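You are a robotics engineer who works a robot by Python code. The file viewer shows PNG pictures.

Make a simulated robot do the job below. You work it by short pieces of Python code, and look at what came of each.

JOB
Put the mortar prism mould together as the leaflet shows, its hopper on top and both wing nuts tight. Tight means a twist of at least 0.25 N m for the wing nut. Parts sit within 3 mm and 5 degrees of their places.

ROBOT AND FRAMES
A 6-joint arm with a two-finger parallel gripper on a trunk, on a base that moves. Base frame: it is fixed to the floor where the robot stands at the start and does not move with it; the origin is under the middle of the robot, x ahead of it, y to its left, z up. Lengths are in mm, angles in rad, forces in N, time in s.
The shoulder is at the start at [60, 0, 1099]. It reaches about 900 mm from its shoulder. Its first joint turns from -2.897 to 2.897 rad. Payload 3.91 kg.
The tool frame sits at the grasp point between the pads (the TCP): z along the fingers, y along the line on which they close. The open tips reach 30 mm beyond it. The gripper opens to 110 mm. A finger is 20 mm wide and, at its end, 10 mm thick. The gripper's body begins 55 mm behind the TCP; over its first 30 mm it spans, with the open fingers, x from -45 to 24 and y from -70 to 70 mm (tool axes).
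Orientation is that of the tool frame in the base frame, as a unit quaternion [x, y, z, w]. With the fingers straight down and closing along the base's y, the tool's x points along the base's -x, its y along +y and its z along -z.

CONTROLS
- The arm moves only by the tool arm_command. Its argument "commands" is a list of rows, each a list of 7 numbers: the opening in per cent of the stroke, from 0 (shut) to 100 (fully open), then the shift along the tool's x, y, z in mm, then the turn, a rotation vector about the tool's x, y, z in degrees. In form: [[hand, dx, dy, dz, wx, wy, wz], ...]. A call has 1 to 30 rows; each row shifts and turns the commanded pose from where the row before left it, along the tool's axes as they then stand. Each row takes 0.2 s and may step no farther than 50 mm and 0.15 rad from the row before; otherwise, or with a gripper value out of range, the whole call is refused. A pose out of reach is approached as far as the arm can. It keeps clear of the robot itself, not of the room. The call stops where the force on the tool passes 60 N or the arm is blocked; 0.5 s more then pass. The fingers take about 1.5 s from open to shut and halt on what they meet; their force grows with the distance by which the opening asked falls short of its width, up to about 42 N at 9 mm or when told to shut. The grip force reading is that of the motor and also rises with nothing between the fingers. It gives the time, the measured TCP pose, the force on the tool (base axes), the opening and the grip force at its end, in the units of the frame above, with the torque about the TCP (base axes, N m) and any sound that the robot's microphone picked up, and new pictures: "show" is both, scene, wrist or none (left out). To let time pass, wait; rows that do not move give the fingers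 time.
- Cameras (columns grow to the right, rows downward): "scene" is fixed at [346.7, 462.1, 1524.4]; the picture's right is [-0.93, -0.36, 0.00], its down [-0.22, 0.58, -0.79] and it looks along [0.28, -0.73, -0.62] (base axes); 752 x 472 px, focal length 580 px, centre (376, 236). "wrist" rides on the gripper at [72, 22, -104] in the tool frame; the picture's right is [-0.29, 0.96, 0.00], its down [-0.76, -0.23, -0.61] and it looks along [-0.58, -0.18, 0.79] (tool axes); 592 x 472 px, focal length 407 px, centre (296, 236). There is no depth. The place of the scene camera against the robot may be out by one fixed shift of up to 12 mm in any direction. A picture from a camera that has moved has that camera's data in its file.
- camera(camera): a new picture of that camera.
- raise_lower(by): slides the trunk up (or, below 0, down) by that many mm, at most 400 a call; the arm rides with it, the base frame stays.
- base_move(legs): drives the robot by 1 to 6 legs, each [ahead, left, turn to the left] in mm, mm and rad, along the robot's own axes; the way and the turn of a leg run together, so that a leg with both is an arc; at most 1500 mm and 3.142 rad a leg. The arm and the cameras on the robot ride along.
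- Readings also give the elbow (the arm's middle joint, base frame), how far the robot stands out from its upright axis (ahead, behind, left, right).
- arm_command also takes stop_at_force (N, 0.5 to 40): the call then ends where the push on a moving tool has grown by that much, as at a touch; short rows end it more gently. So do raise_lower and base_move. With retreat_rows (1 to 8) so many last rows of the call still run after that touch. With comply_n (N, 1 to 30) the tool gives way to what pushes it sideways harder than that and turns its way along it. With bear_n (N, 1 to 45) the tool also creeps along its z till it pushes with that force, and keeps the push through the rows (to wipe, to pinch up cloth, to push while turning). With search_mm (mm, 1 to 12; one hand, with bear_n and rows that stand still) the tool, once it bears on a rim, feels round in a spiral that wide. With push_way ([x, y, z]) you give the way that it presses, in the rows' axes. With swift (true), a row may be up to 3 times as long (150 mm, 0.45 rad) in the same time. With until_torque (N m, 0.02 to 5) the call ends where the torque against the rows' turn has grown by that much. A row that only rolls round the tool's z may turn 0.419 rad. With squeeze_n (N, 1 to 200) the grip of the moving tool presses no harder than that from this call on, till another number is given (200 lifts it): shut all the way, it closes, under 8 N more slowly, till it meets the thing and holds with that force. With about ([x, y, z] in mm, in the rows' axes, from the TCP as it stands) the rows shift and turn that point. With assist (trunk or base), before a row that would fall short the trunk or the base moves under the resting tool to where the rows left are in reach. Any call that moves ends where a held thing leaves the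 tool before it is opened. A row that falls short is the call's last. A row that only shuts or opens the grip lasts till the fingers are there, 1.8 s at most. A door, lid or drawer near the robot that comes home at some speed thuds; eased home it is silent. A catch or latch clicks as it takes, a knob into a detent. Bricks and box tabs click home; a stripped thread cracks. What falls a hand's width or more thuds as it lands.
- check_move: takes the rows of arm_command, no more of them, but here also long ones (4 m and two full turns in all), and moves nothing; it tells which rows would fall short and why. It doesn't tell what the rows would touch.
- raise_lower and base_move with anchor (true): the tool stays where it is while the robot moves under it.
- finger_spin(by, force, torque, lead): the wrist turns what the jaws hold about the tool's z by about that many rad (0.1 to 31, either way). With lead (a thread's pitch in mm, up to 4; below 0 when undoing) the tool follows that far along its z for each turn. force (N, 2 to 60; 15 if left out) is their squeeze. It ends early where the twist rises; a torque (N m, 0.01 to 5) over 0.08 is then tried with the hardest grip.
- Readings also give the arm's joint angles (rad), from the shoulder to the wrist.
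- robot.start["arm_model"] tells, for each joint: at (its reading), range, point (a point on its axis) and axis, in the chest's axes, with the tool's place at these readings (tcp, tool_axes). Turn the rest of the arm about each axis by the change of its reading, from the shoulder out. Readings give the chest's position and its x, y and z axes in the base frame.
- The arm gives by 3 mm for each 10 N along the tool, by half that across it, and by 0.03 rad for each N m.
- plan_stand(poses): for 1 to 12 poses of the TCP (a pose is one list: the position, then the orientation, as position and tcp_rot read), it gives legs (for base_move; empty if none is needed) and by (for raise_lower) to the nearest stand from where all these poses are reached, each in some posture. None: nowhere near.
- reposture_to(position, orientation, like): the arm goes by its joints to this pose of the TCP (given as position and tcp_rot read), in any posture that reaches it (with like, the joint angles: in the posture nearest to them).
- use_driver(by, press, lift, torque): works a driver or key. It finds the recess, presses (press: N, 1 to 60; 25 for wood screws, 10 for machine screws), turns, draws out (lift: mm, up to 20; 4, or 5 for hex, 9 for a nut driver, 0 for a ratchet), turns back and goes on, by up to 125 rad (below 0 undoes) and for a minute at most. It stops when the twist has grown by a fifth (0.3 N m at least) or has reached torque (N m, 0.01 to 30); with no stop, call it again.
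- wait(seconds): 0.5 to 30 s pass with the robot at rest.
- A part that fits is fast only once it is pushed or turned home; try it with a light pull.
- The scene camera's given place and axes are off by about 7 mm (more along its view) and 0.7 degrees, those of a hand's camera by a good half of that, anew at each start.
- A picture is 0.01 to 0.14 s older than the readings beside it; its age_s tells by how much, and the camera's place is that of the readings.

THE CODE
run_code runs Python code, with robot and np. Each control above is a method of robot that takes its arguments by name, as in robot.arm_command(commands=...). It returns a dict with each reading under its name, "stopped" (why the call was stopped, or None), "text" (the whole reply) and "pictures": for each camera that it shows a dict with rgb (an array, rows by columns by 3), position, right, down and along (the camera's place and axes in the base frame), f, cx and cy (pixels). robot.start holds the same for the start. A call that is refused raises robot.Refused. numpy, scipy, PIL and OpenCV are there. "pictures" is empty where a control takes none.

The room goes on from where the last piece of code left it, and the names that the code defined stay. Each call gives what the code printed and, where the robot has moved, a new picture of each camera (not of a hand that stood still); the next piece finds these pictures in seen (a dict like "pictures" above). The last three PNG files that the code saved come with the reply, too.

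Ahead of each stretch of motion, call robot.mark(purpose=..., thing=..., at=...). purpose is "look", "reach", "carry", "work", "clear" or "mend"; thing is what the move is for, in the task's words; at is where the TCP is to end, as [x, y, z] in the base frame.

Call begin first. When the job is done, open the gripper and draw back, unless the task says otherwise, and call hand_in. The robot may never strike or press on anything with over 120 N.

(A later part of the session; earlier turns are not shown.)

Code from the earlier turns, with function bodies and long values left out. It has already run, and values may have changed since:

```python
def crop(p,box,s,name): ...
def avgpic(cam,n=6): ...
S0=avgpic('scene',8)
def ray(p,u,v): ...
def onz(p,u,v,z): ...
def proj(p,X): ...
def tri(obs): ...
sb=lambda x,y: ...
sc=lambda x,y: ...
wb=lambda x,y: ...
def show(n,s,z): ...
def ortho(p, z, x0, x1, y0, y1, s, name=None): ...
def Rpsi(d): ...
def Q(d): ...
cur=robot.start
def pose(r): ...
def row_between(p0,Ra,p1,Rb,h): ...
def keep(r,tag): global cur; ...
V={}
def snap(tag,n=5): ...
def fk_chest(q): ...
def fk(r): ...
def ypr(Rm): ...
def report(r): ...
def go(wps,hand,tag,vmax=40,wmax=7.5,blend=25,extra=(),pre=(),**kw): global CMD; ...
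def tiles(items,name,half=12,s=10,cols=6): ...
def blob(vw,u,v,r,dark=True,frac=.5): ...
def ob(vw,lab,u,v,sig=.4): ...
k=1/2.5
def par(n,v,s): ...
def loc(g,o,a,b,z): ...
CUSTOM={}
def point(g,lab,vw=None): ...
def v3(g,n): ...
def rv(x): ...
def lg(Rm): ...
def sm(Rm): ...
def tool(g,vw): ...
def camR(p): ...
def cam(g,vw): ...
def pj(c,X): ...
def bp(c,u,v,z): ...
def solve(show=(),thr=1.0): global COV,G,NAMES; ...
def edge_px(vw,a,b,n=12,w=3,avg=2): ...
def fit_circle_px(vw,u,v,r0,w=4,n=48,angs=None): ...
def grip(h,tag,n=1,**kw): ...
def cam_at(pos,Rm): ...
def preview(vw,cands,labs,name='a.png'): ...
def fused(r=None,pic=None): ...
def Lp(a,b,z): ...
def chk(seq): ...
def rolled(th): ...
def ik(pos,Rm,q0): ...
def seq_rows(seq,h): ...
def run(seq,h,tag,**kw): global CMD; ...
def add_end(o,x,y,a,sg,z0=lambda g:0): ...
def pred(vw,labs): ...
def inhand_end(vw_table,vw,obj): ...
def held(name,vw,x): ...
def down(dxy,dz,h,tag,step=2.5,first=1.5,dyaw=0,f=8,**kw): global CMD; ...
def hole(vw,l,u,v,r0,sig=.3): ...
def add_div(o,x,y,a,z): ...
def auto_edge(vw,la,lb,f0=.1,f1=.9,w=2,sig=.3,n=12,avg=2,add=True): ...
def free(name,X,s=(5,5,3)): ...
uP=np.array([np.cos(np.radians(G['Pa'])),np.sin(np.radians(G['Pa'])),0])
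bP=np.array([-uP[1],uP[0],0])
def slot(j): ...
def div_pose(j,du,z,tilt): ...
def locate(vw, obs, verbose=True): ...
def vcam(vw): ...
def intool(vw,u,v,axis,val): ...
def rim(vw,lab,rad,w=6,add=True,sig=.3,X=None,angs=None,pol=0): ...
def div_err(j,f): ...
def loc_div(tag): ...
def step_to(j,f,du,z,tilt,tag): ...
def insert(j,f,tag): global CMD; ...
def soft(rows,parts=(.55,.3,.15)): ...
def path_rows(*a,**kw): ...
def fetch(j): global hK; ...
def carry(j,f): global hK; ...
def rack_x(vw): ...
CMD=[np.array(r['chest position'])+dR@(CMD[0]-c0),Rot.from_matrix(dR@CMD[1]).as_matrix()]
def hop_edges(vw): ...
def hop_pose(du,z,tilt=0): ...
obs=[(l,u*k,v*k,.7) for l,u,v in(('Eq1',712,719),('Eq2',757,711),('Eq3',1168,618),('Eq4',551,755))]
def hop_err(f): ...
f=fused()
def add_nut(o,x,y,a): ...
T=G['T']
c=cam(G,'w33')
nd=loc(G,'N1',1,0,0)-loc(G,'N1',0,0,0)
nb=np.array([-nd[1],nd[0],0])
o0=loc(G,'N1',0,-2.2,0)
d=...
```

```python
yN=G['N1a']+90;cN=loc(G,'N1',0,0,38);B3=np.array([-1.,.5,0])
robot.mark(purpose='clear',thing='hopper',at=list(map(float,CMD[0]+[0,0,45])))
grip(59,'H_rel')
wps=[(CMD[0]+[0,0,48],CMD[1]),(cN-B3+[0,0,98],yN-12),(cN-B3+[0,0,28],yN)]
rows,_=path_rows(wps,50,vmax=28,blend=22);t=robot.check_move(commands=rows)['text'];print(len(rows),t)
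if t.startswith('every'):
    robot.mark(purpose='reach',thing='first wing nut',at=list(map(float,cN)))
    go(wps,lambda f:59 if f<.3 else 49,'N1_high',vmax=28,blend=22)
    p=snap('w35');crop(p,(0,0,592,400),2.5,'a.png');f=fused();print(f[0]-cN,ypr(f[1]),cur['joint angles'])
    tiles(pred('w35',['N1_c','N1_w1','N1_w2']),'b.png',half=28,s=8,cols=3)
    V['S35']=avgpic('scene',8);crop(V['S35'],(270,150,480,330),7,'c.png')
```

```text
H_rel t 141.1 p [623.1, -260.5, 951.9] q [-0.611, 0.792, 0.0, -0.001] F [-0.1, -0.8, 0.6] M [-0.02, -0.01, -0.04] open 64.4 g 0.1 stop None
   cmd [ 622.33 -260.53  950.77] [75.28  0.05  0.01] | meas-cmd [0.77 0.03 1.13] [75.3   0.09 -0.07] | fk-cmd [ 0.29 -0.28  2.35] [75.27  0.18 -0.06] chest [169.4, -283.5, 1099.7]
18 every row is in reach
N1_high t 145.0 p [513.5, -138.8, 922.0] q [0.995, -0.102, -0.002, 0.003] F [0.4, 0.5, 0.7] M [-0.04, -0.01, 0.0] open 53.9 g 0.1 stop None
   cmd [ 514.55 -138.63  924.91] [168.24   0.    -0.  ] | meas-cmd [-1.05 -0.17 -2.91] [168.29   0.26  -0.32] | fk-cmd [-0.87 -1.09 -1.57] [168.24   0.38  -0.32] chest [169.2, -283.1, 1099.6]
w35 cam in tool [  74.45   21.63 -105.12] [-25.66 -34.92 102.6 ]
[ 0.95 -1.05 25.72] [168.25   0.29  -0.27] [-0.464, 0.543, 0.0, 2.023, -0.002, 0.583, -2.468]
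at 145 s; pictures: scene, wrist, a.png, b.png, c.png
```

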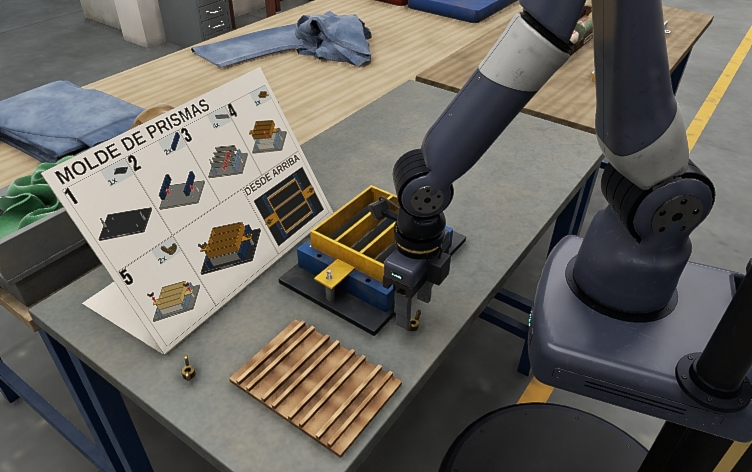

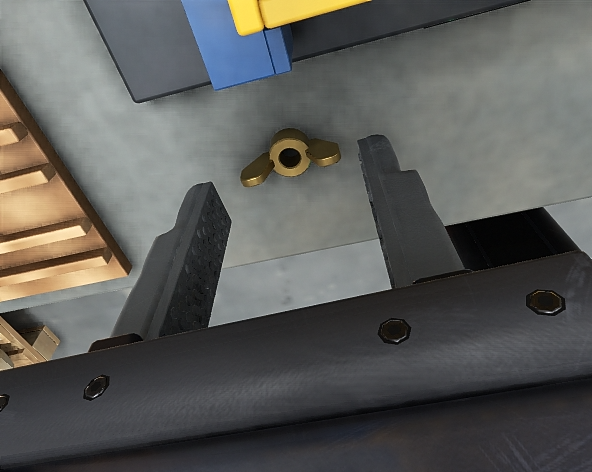

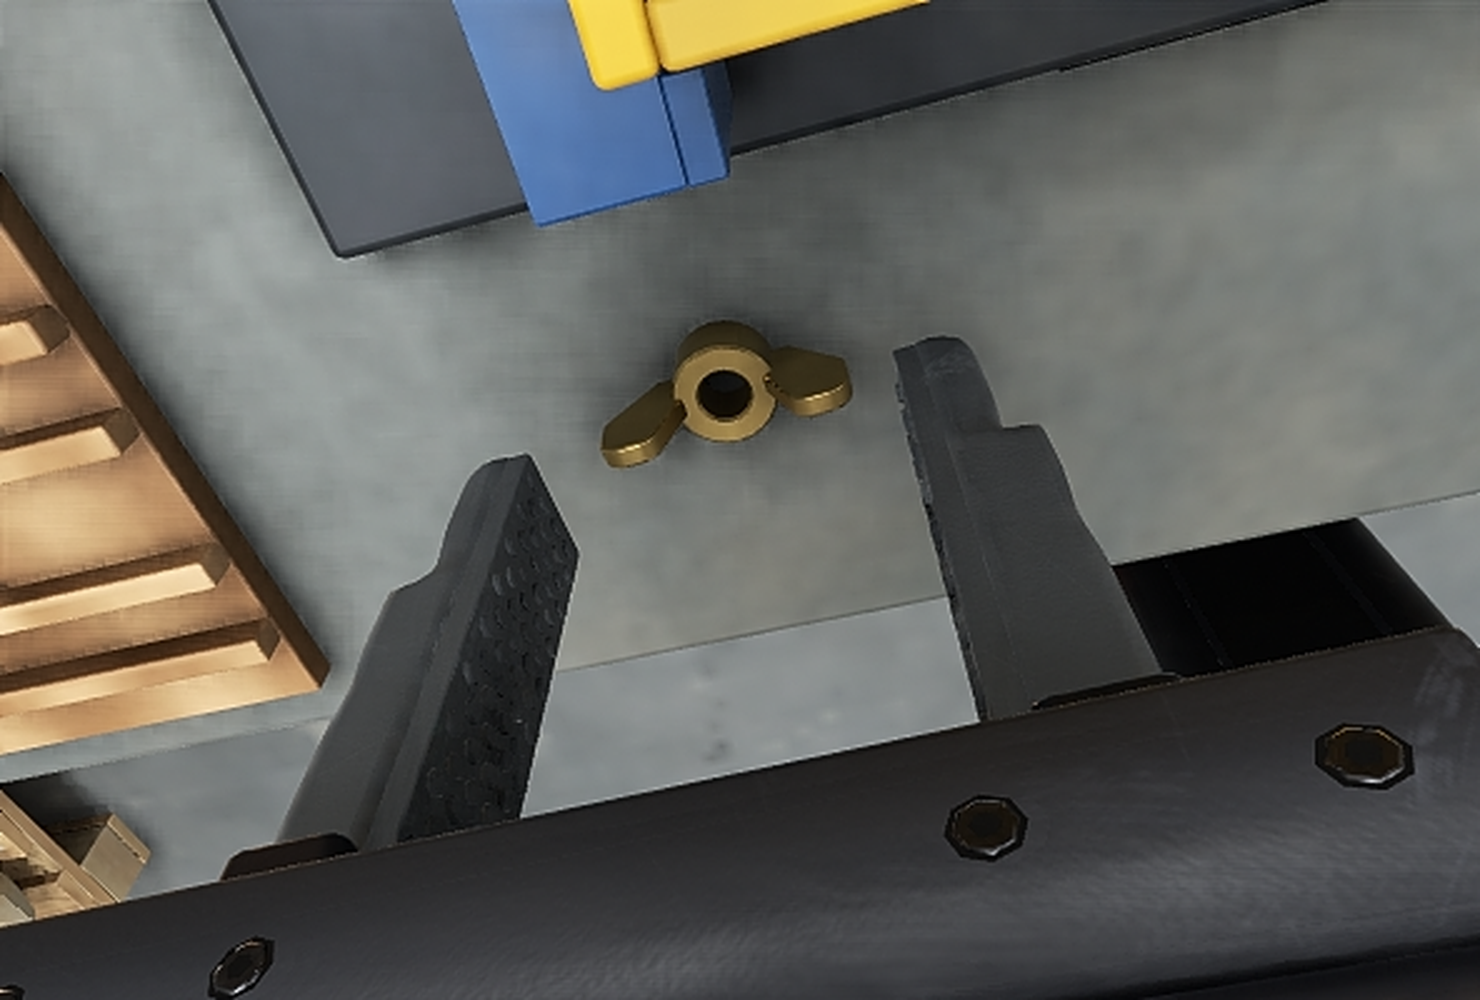

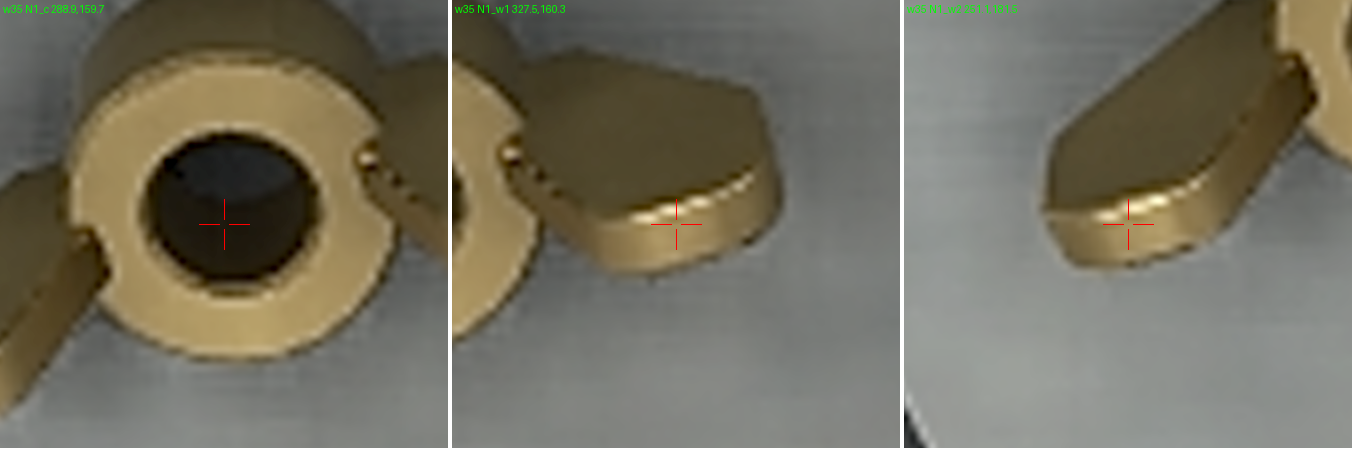

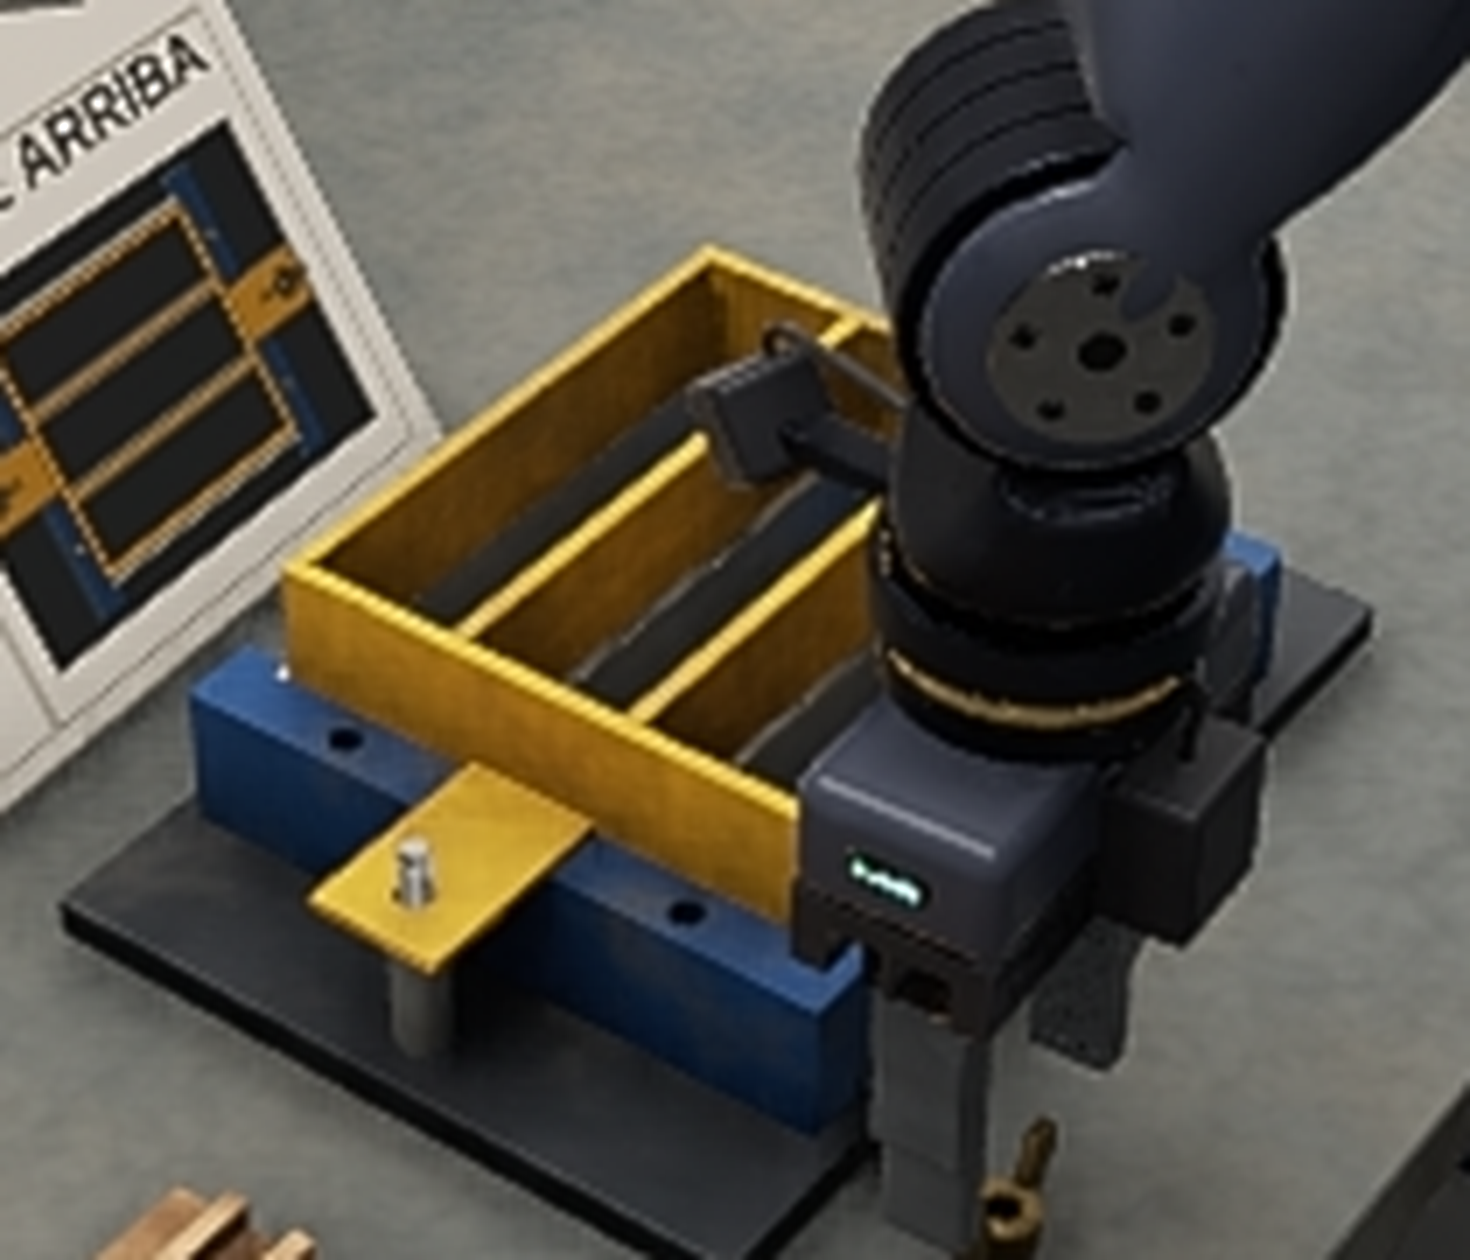

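```python
rim('w35','N1_c',4.6,pol=1,w=4)
ob('w35','E_t_b1',539*k,228*k,.5);ob('w35','E_t_g1',730*k,178*k,.5)
solve(show=('N1','nh','w35.p','he','hr'),thr=1.5);T=G['T']
c=cam(G,'w35');a=bp(c,337.4,143.8,T+13);b=bp(c,241.7,171.0,T+13);an=np.degrees(np.arctan2(*(b-a)[1::-1]));print(an,np.linalg.norm(a-b))
cN=loc(G,'N1',0,0,37);pt,Rt=tool(G,'w35');off=pt-CMD[0];print(off)
go([(cN-(off+B3+[0,0,-1])/2,an+90)],47,'N1_down',vmax=12)
p=snap('w36',3);o=rim('w36','N1_c',4.6,pol=1,w=6);f=locate('w36',[o]);hN=f[1].T@(loc(G,'N1',0,0,0)-f[0]);print(hN,ypr(f[1]))
if np.abs(hN[:2]).max()<1.5:
    grip(0,'N1_grip',n=2);p=snap('w37',3);crop(p,(200,120,400,260),7,'a.png')
```

```text
w35 N1_c px [289.93 158.36] shift [ 1.  -1.3  0.2] score 7.5 48
chi2 335.4 dof 654
  res w5 L2 [-0.32 -1.7 ]
  res w33 N1_w2 [-1.51  1.39]
he0=0.35±0.29, hr0=0.20±0.06, he1=3.87±0.23, hr1=-0.40±0.05, he2=1.63±0.46, hr2=0.06±0.04, nh=11.08±0.40, N1x=513.65±0.27, N1y=-138.28±0.30, N1a=78.22±0.84, w35.p0=0.98±0.30, w35.p1=0.03±0.27, w35.p2=0.81±0.41
78.29562205368677 41.51940586290222
[-0.08 -0.15 -2.1 ]
N1_down t 146.7 p [514.5, -137.3, 895.7] q [0.995, -0.102, 0.0, 0.002] F [-0.4, 0.1, 0.0] M [0.0, -0.04, 0.0] open 50.7 g 0.1 stop None
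   cmd [ 514.19 -138.46  897.47] [168.3   0.   -0. ] | meas-cmd [ 0.31  1.16 -1.77] [168.29   0.02  -0.23] | fk-cmd [-0.21  0.22 -0.48] [168.3    0.06  -0.18] chest [169.2, -283.1, 1099.6]
w36 cam in tool [  74.14   22.85 -103.78] [-25.7  -34.72 102.61]
w36 N1_c px [290.56 191.  ] shift [-1.2 -2.1 -0.5] score 7.1 48
locate [-0.74 -0.06  0.36 -0.    0.01  0.  ] [0.22 0.39]
[-0.73  0.06 37.2 ] [168.28   0.02  -0.22]
N1_grip t 147.5 p [513.8, -137.7, 895.0] q [0.995, -0.102, 0.0, 0.002] F [-0.3, 1.4, 0.4] M [-0.02, 0.02, -0.04] open 40.8 g 42.0 stop None
   cmd [ 514.19 -138.46  897.47] [168.3   0.   -0. ] | meas-cmd [-0.39  0.76 -2.47] [168.29   0.02  -0.23] | fk-cmd [-0.54 -0.02 -1.12] [168.16   0.11  -0.33] chest [169.2, -283.1, 1099.6]
w37 cam in tool [  73.09   21.74 -104.68] [-25.91 -34.66 102.67]
at 148 s; pictures: scene, wrist, a.png
```

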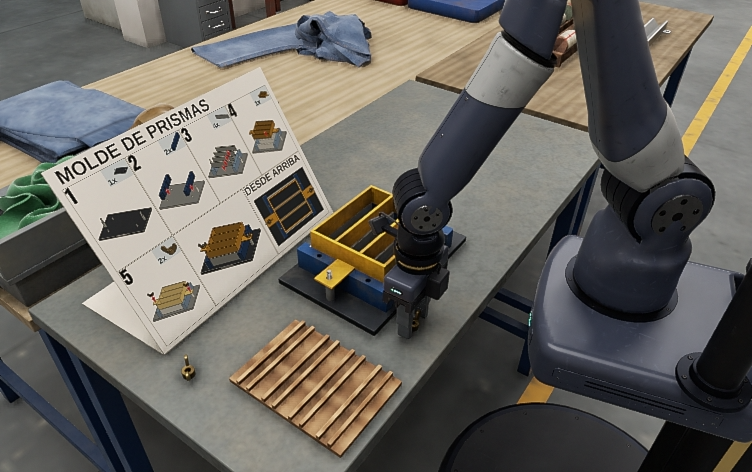

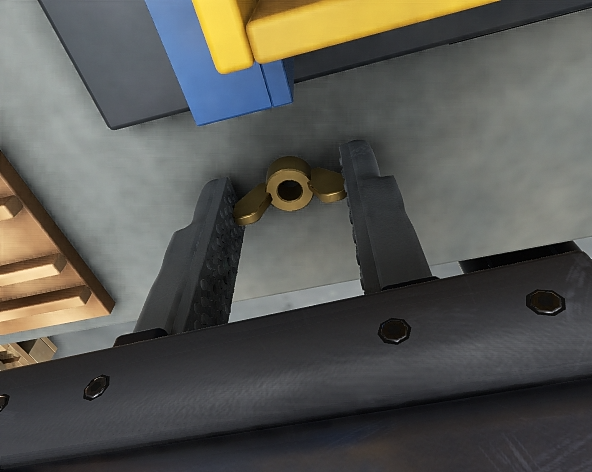

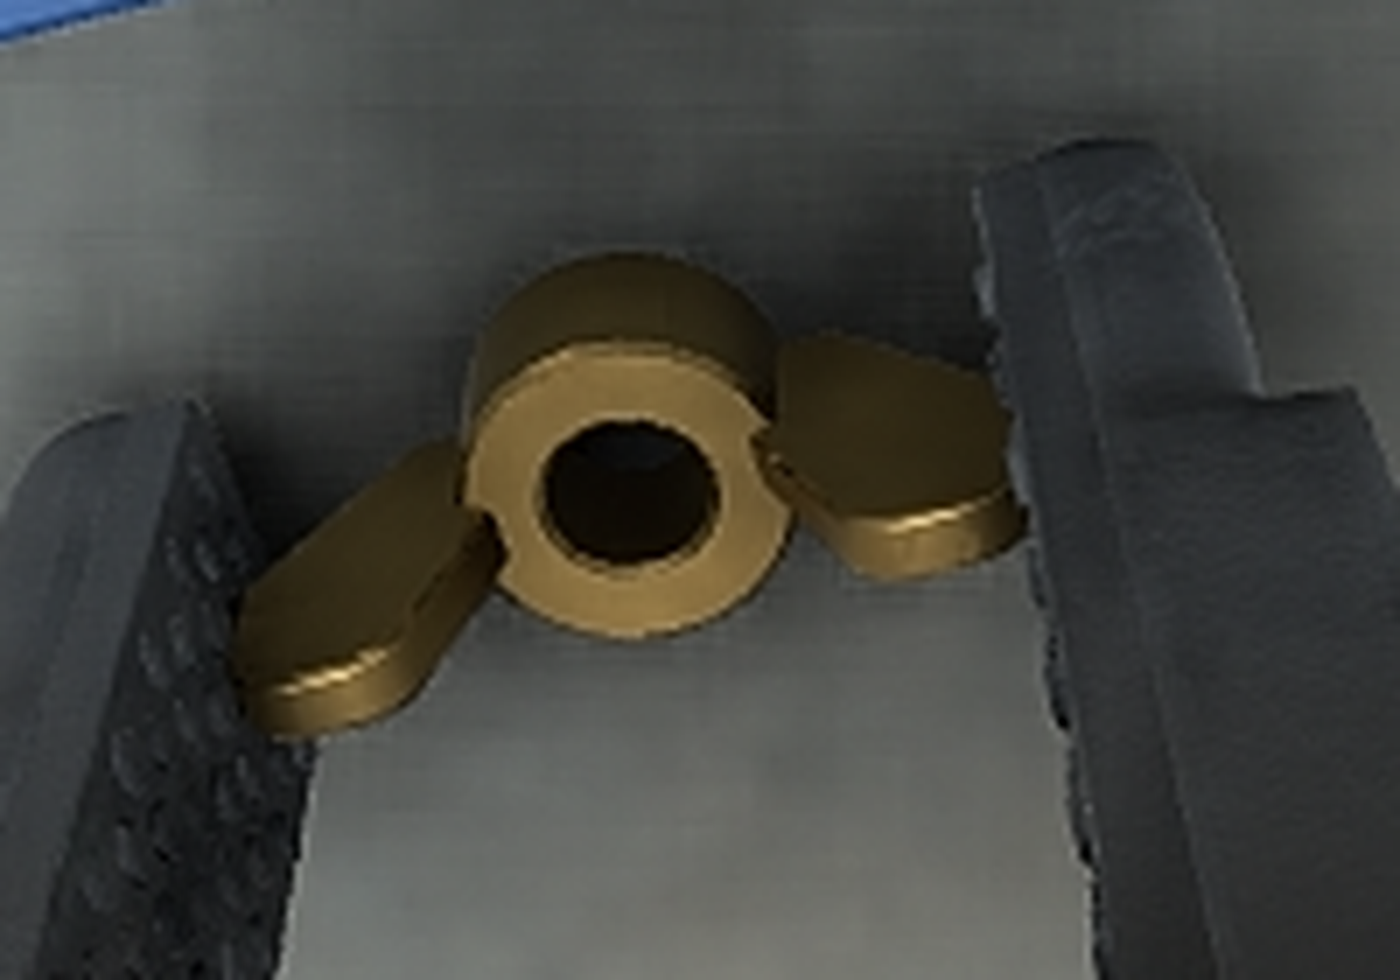

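```python
yS=G['Pa']+90
robot.mark(purpose='carry',thing='first wing nut',at=list(map(float,loc(G,'P',128,0,70+35))))
go([(CMD[0]+[0,0,45],CMD[1]),(loc(G,'P',128,102,86+37),yS),(loc(G,'P',128,8,86+37.5),yS)],0,'N1_carry',vmax=22,blend=25)
p=snap('w38');crop(p,(170,90,420,280),6,'a.png');f=fused();print(f[0]-CMD[0],ypr(f[1]))
def nut_in_hand(vw,z=None,w=5):
    f=fused(V[vw]['r'],V[vw]);z=hN[2]-G['nh'] if z is None else z
    o=rim(vw,'nut',4.45,w=w,pol=1,add=False,X=f[0]+f[1]@[hN[0],hN[1],z]);return intool(0,o[1],o[2],2,z)
print(nut_in_hand('w37'),nut_in_hand('w38'))
o=rim('w38','st_2',3.05,pol=-1,w=5)
f=locate('w38',[o]);print(f[0]-CMD[0])
tiles([('w38',*o[:3])],'b.png',half=18,s=10,cols=2)
```

```text
N1_carry t 150.4 p [647.6, -135.4, 981.6] q [0.992, -0.127, -0.004, 0.0] F [-0.8, 0.3, -0.1] M [0.0, 0.01, 0.01] open 40.8 g 41.9 stop None
   cmd [ 646.86 -136.79  982.42] [165.22   0.    -0.  ] | meas-cmd [ 0.74  1.39 -0.82] [165.41   0.45   0.06] | fk-cmd [ 0.42  0.17 -0.09] [165.52   0.33  -0.02] chest [169.5, -283.2, 1099.6]
w38 cam in tool [  73.64   21.43 -104.87] [-25.64 -34.61 102.46]
[ 1.38  0.95 -0.5 ] [165.49   0.35   0.02]
w37 nut px [290.02 190.56] shift [-0.5 -0.6  0.2] score 6.9 48
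w38 nut px [289.92 190.26] shift [-0.6 -0.9  0.5] score 5.6 48
[-0.44 -0.04 26.12] [-0.31 -0.04 26.12]
w38 st_2 px [290.   140.85] shift [ 1.5  0.9 -1.4] score 4.1 48
locate [ 0.55  0.32 -0.13  0.01 -0.01  0.  ] [-0.34 -0.19]
[ 1.93  1.27 -0.63]
at 150 s; pictures: scene, wrist, a.png, b.png
```

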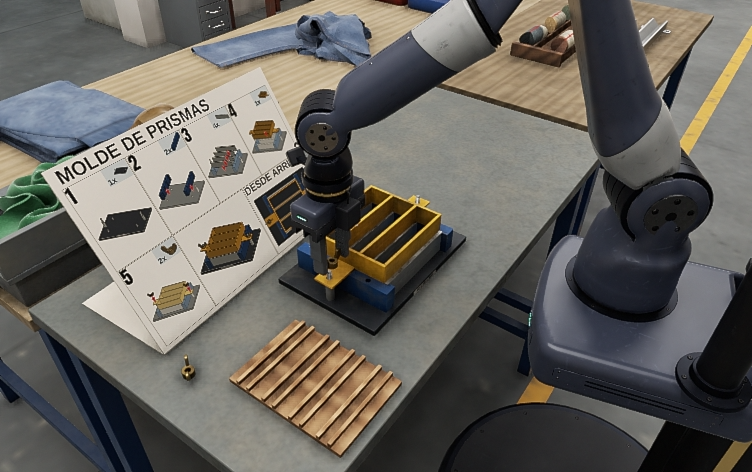

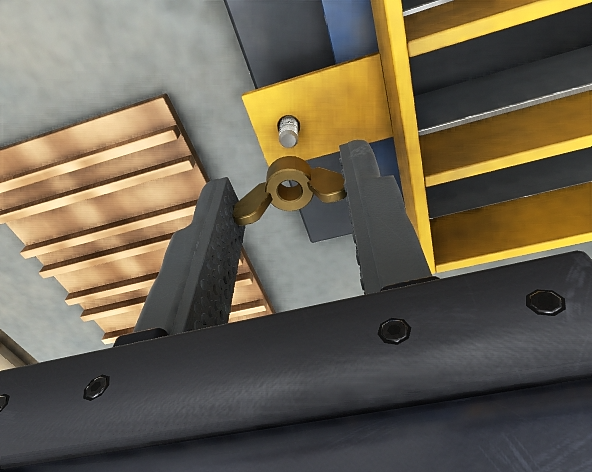

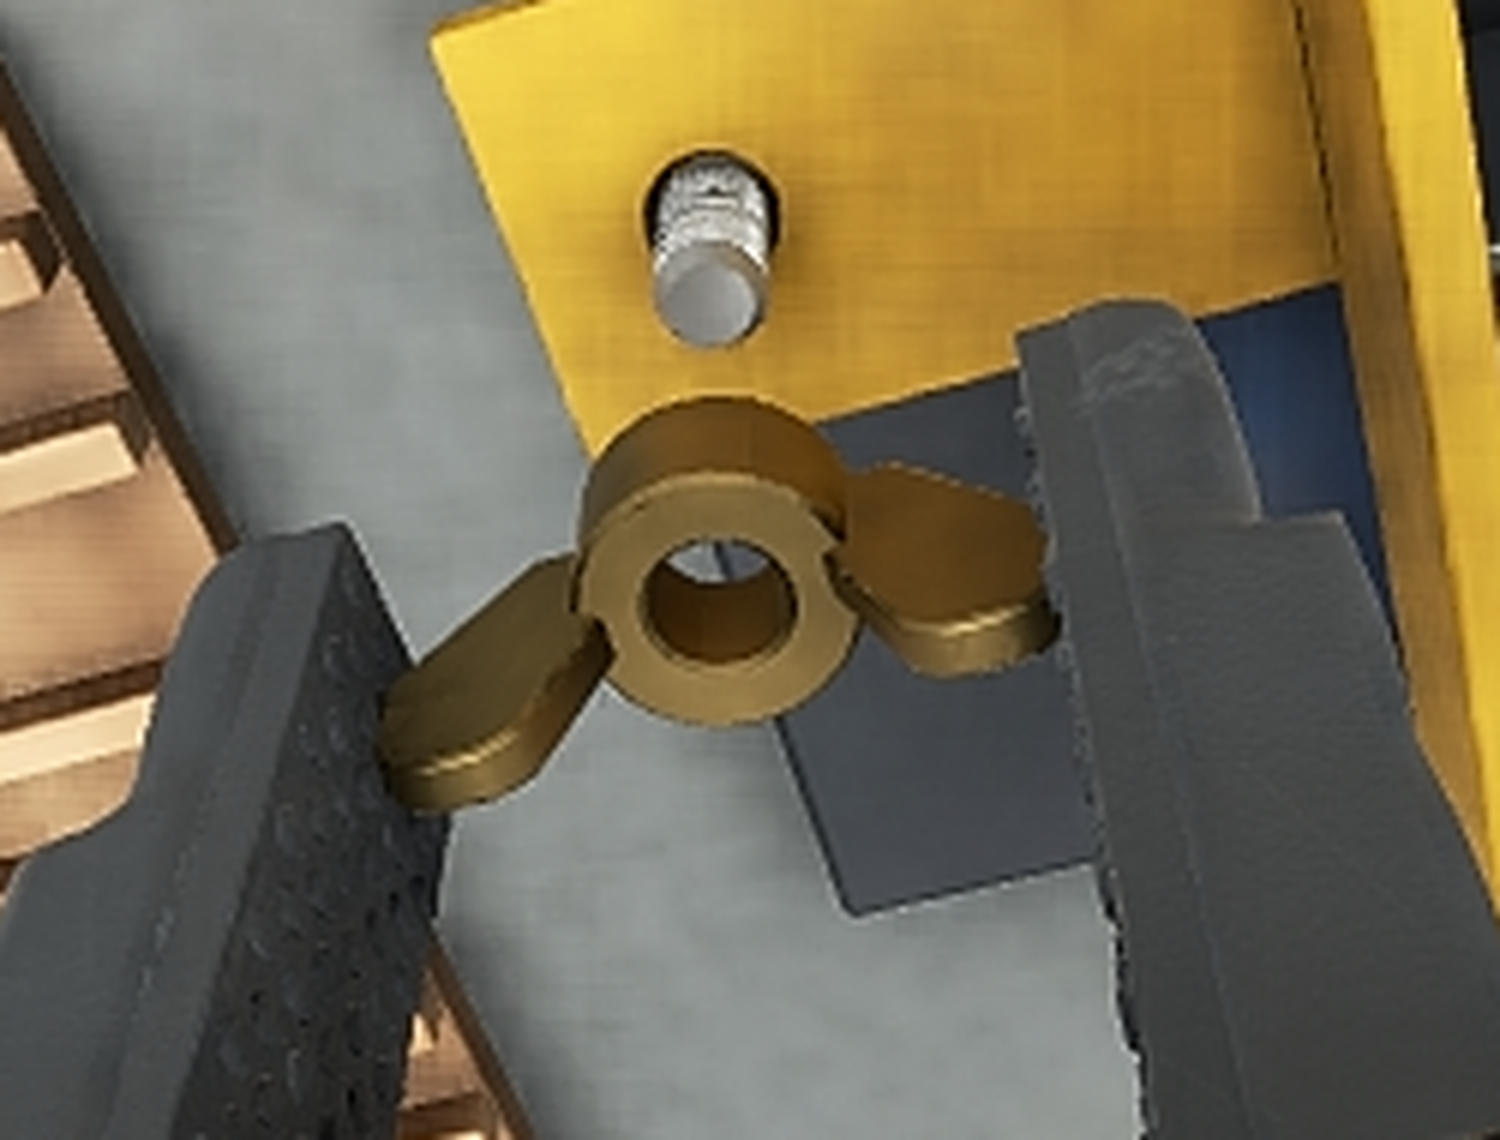

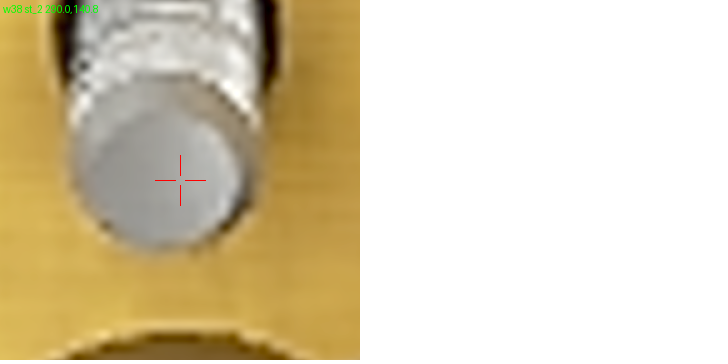

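```python
ob('w38','st_2',288.4,140.85,.3);hN[:2]=[-.35,-.04]
f=locate('w38',[('st_2',288.4,140.85,.3)]);print(f[0]-CMD[0])
c=cam_at(*f)
def corner(vw,a0,a1,b0,b1,w=3):
    A,s1=edge_px(vw,a0,a1,w=w,avg=1);B,s2=edge_px(vw,b0,b1,w=w,avg=1);x=np.cross(np.cross(np.r_[A[0],1],np.r_[A[1],1]),np.cross(np.r_[B[0],1],np.r_[B[1],1]));return x[:2]/x[2]
ec=bp(c,241.7,96.7,T+56);CUSTOM['ear2']=lambda g,vw,X=ec:X;print((ec-point(G,'st_2'))@uP,(ec-point(G,'st_2'))@bP)
off=(f[0]-CMD[0])*.5+np.array([0,.3,-.2])
Rw=Rpsi(yS);want=point(G,'st_2')+[0,0,2.5]-Rw@hN
go([(want-off+[0,0,6],Rw),(want-off,Rw)],0,'N1_pre',vmax=8,blend=5)
p=snap('w39');crop(p,(170,90,420,280),6,'a.png');f=fused();print(f[0]-want,ypr(f[1]))
it=pred('w39',['ear2']);print(it);tiles([('w38','ear',241.7,96.7)]+it,'b.png',half=15,s=12,cols=2)
```

```text
locate [ 0.24 -0.19 -0.14 -0.   -0.   -0.  ] [ 0.02 -0.19]
[ 1.61  0.76 -0.64]
14.74874600508838 -18.34896632089313
N1_pre t 151.7 p [654.7, -137.9, 968.6] q [0.992, -0.127, -0.004, 0.0] F [-0.1, -0.8, -0.8] M [0.0, -0.01, -0.02] open 40.8 g 41.9 stop None
   cmd [ 654.11 -139.68  968.97] [165.22   0.    -0.  ] | meas-cmd [ 0.59  1.78 -0.37] [165.41   0.45   0.06] | fk-cmd [ 0.07  0.75 -0.86] [165.58   0.27  -0.01] chest [169.5, -283.2, 1099.6]
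w39 cam in tool [  73.16   22.7  -103.36] [-25.56 -34.58 102.5 ]
[ 0.09  0.27 -0.39] [165.5    0.31   0.02]
[('w39', 'ear2', np.float64(242.31536022604837), np.float64(125.95170983621514))]
at 152 s; pictures: scene, wrist, a.png, b.png
```

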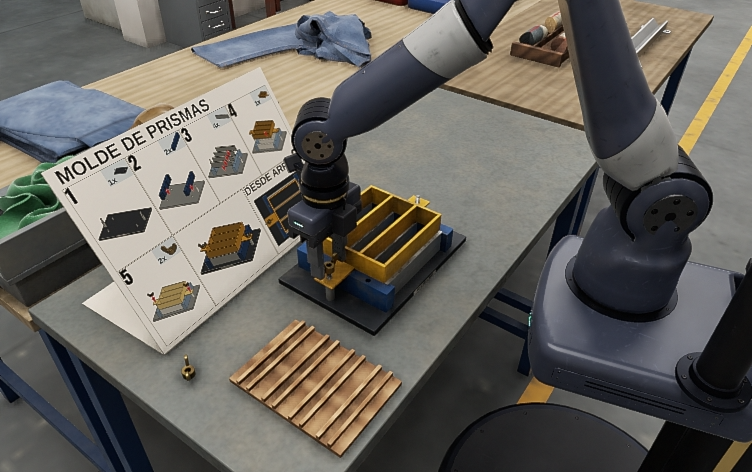

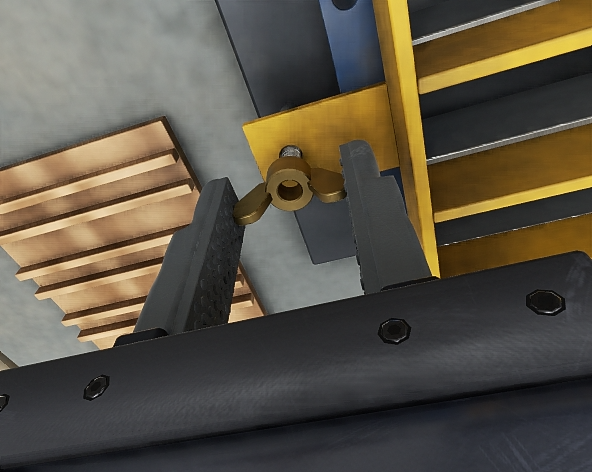

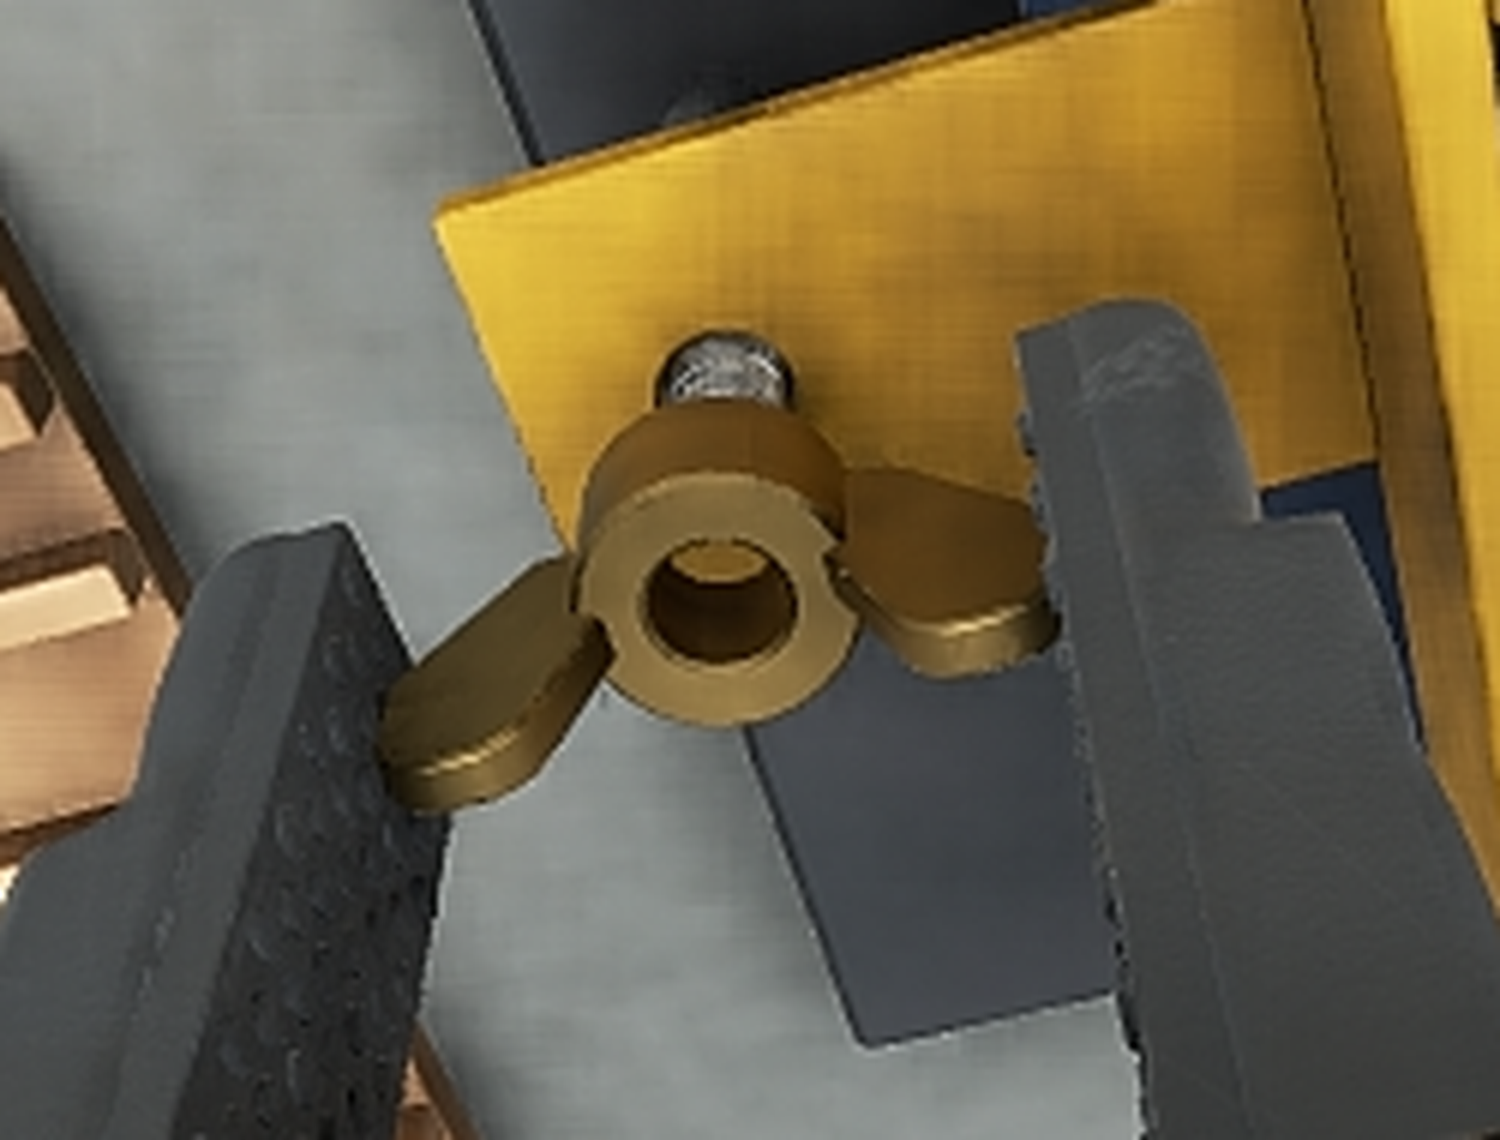

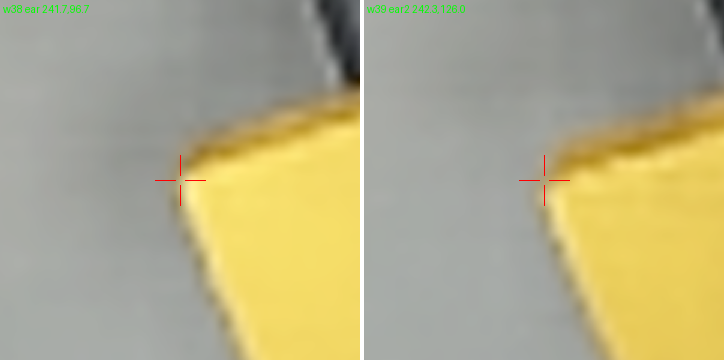

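```python
def nut_state(stud,tag):
    p=snap(tag,3);f=fused();d=f[0]+f[1]@hN-point(G,stud)
    print('   nut bottom vs stud top (u,b,z)',round(d@uP,2),round(d@bP,2),round(d[2],2),'ypr',ypr(f[1]),'j7',cur['joint angles'][6],'meanF',cur.get('mean force'));return f
CP=[CMD[0].copy(),CMD[1].copy()]
down([0,-.2],11,0,'N1_on',step=1,first=1,f=4)
f=nut_state('st_2','w40');print(nut_in_hand('w40'));crop(V['w40'],(170,90,420,280),5,'a.png')
```

```text
N1_on t 154.6 p [655.8, -140.8, 956.7] q [0.992, -0.127, -0.003, 0.001] F [2.2, -0.9, 0.1] M [-0.08, -0.05, -0.01] open 40.8 g 41.5 stop stopped in row 11: the force on the tool changed by as much as was asked; the commanded pose now lies on the row's line, as far along as the tool got
   cmd [ 654.11 -139.88  957.97] [165.22   0.    -0.  ] | meas-cmd [ 1.69 -0.92 -1.27] [165.41   0.36  -0.07] | fk-cmd [ 0.48  0.46 -0.2 ] [165.56   0.13  -0.1 ] chest [169.7, -283.2, 1099.6]
time: 154.6
position: [655.8, -140.8, 956.7]
tcp_rot: [0.992, -0.127, -0.003, 0.001]
ft_force: [2.2, -0.9, 0.1]
wrist_torque: [-0.08, -0.05, -0.01]
opening: 40.8
grasp_force: 41.5
joint angles: [-0.323, 0.689, 0.0, 1.569, 0.0, 0.885, -2.564]
elbow: [425.3, -217.0, 1400.1]
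joints allow a turn about the tool's z of: [5.585, -0.349]
trunk travel left (down, up): [-539.0, 51.0]
robot x, y, heading: [166.2, -283.3, 0.003]
stands out: [577.0, 296.0, 296.0, 296.0]
chest position: [169.7, -283.2, 1099.6]
chest axes: [[1.0, 0.0025, -0.001], [-0.0025, 1.0, -0.0008], [0.001, 0.0008, 1.0]]
stopped in row 11: the force on the tool changed by as much as was asked; the commanded pose now lies on the row's line, as far along as the tool got
   at [ 655.34 -140.06  956.53] [165.51   0.23  -0.05] z-T 97.61287603502433
w40 cam in tool [  71.01   20.5  -103.45] [-25.61 -34.74 102.38]
   nut bottom vs stud top (u,b,z) -0.98 -0.55 -9.41 ypr [165.51   0.23  -0.05] j7 -2.564 meanF None
w40 nut px [289.94 189.76] shift [-0.  -0.6  0. ] score 6.6 48
[-0.11  0.04 26.12]
at 155 s; pictures: scene, wrist, a.png
```

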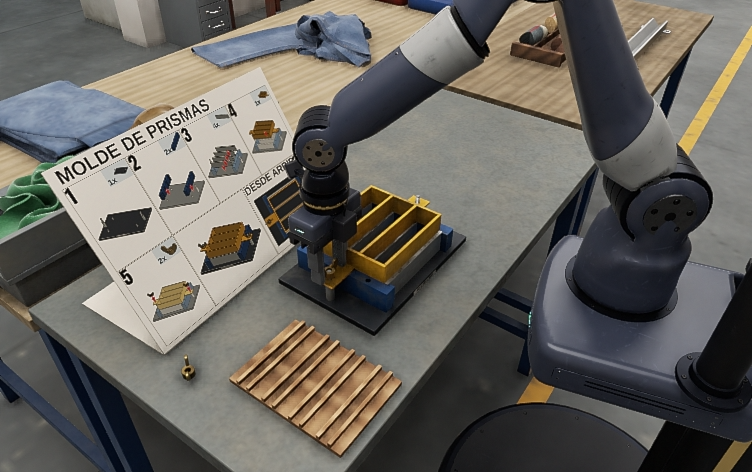

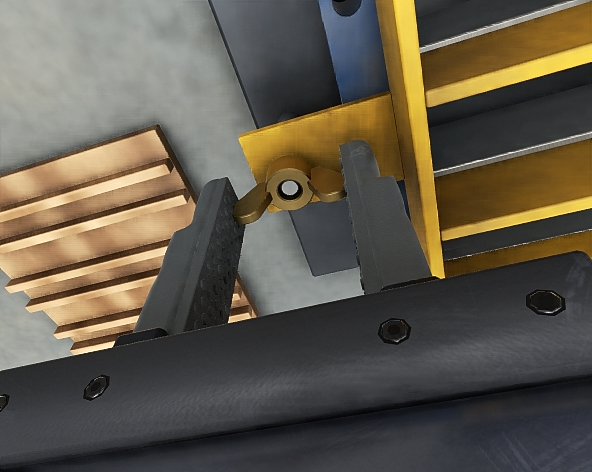

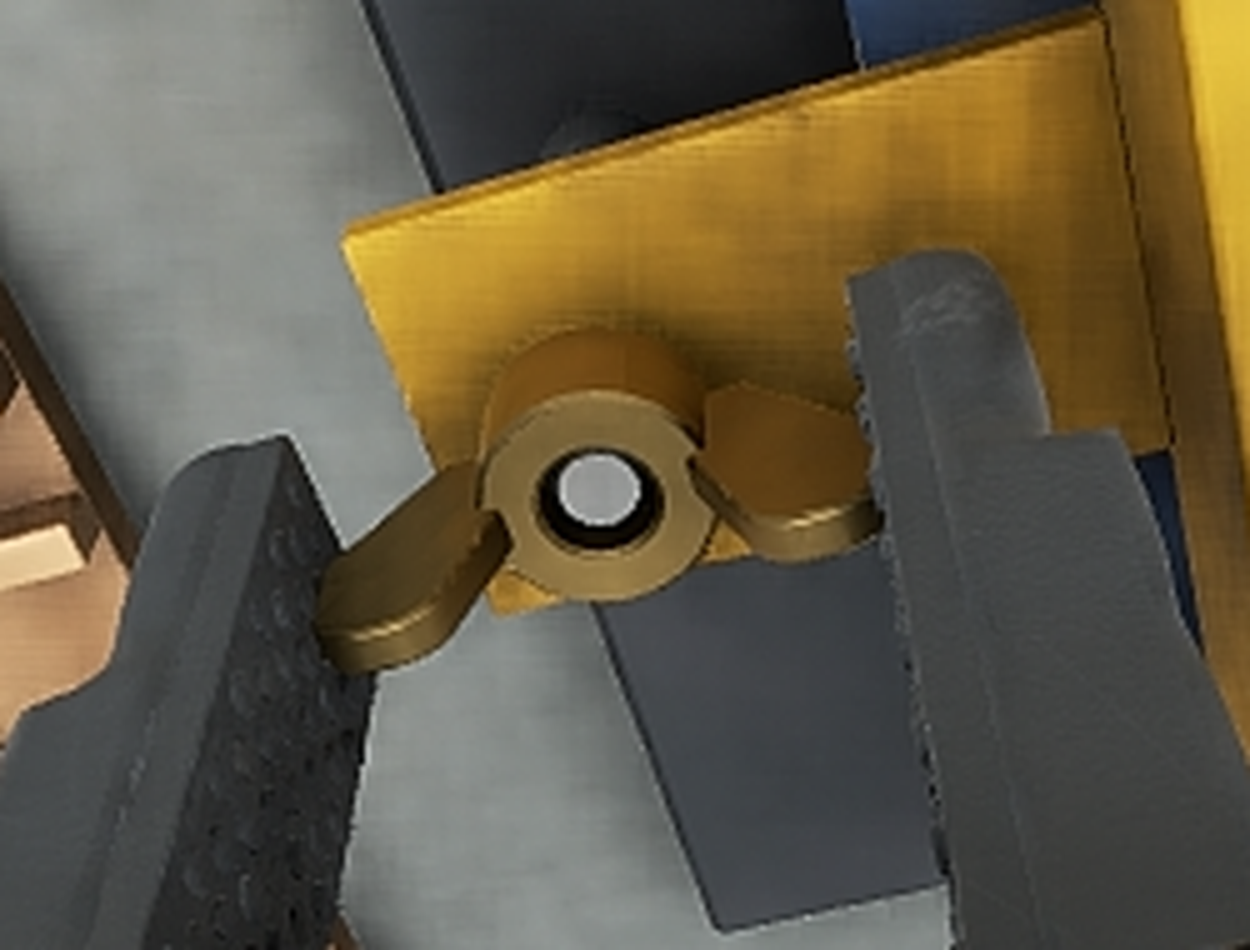

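```python
robot.mark(purpose='work',thing='first wing nut',at=list(map(float,loc(G,'P',128,0,56+37))))
def turn_rows(h,deg,step=22.5):
    n=int(np.ceil(abs(deg)/step-1e-9));return [[h,0,0,0,0,0,deg/n]]*n
r=keep(robot.arm_command(commands=[[0,0,0,0,0,0,10]]+turn_rows(0,250,18)+[[0,0,0,0,0,0,10]],bear_n=3,until_torque=.2),'N1_t1');print(r['text'])
f=nut_state('st_2','w41');print(nut_in_hand('w41'));crop(V['w41'],(170,90,420,280),5,'a.png')
def stud_in_tool(vw):
    b=blob(vw,290,188.5,12,dark=False);return b,intool(0,b[0],b[1],0,0)
print(stud_in_tool('w40'),stud_in_tool('w41'))
```

```text
N1_t1 t 158.3 p [654.2, -139.8, 955.4] q [0.792, 0.611, 0.0, 0.001] F [3.3, -0.8, 2.0] M [0.0, 0.01, 0.04] open 40.8 g 41.8 stop None
time: 158.3
position: [654.2, -139.8, 955.4]
tcp_rot: [0.792, 0.611, 0.0, 0.001]
ft_force: [3.3, -0.8, 2.0]
wrist_torque: [0.0, 0.01, 0.04]
opening: 40.8
grasp_force: 41.8
joint angles: [-0.325, 0.688, 0.0, 1.574, -0.002, 0.874, 2.155]
elbow: [424.7, -216.9, 1397.9]
joints allow a turn about the tool's z of: [0.873, -5.061]
trunk travel left (down, up): [-539.0, 51.0]
robot x, y, heading: [166.2, -283.3, 0.003]
stands out: [549.0, 296.0, 296.0, 296.0]
chest position: [169.8, -283.3, 1099.6]
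chest axes: [[1.0, 0.0025, -0.001], [-0.0025, 1.0, -0.0007], [0.001, 0.0007, 1.0]]
w41 cam in tool [  73.94   21.98 -103.96] [-25.83 -34.68 102.56]
   nut bottom vs stud top (u,b,z) -0.36 -0.26 -10.38 ypr [-104.66   -0.17   -0.08] j7 2.155 meanF None
w41 nut px [290.04 190.86] shift [0.1 0.5 0.7] score 7.4 48
[-0.56 -0.07 26.12]
((np.float64(289.81289750853523), np.float64(187.9918440837119), array([13.84, 15.92])), array([ 0.  ,  0.  , 27.23])) ((np.float64(289.8697660954251), np.float64(189.2903934602152), array([13.85, 16.04])), array([ 0.  ,  0.04, 26.28]))
at 158 s; pictures: scene, wrist, a.png
```

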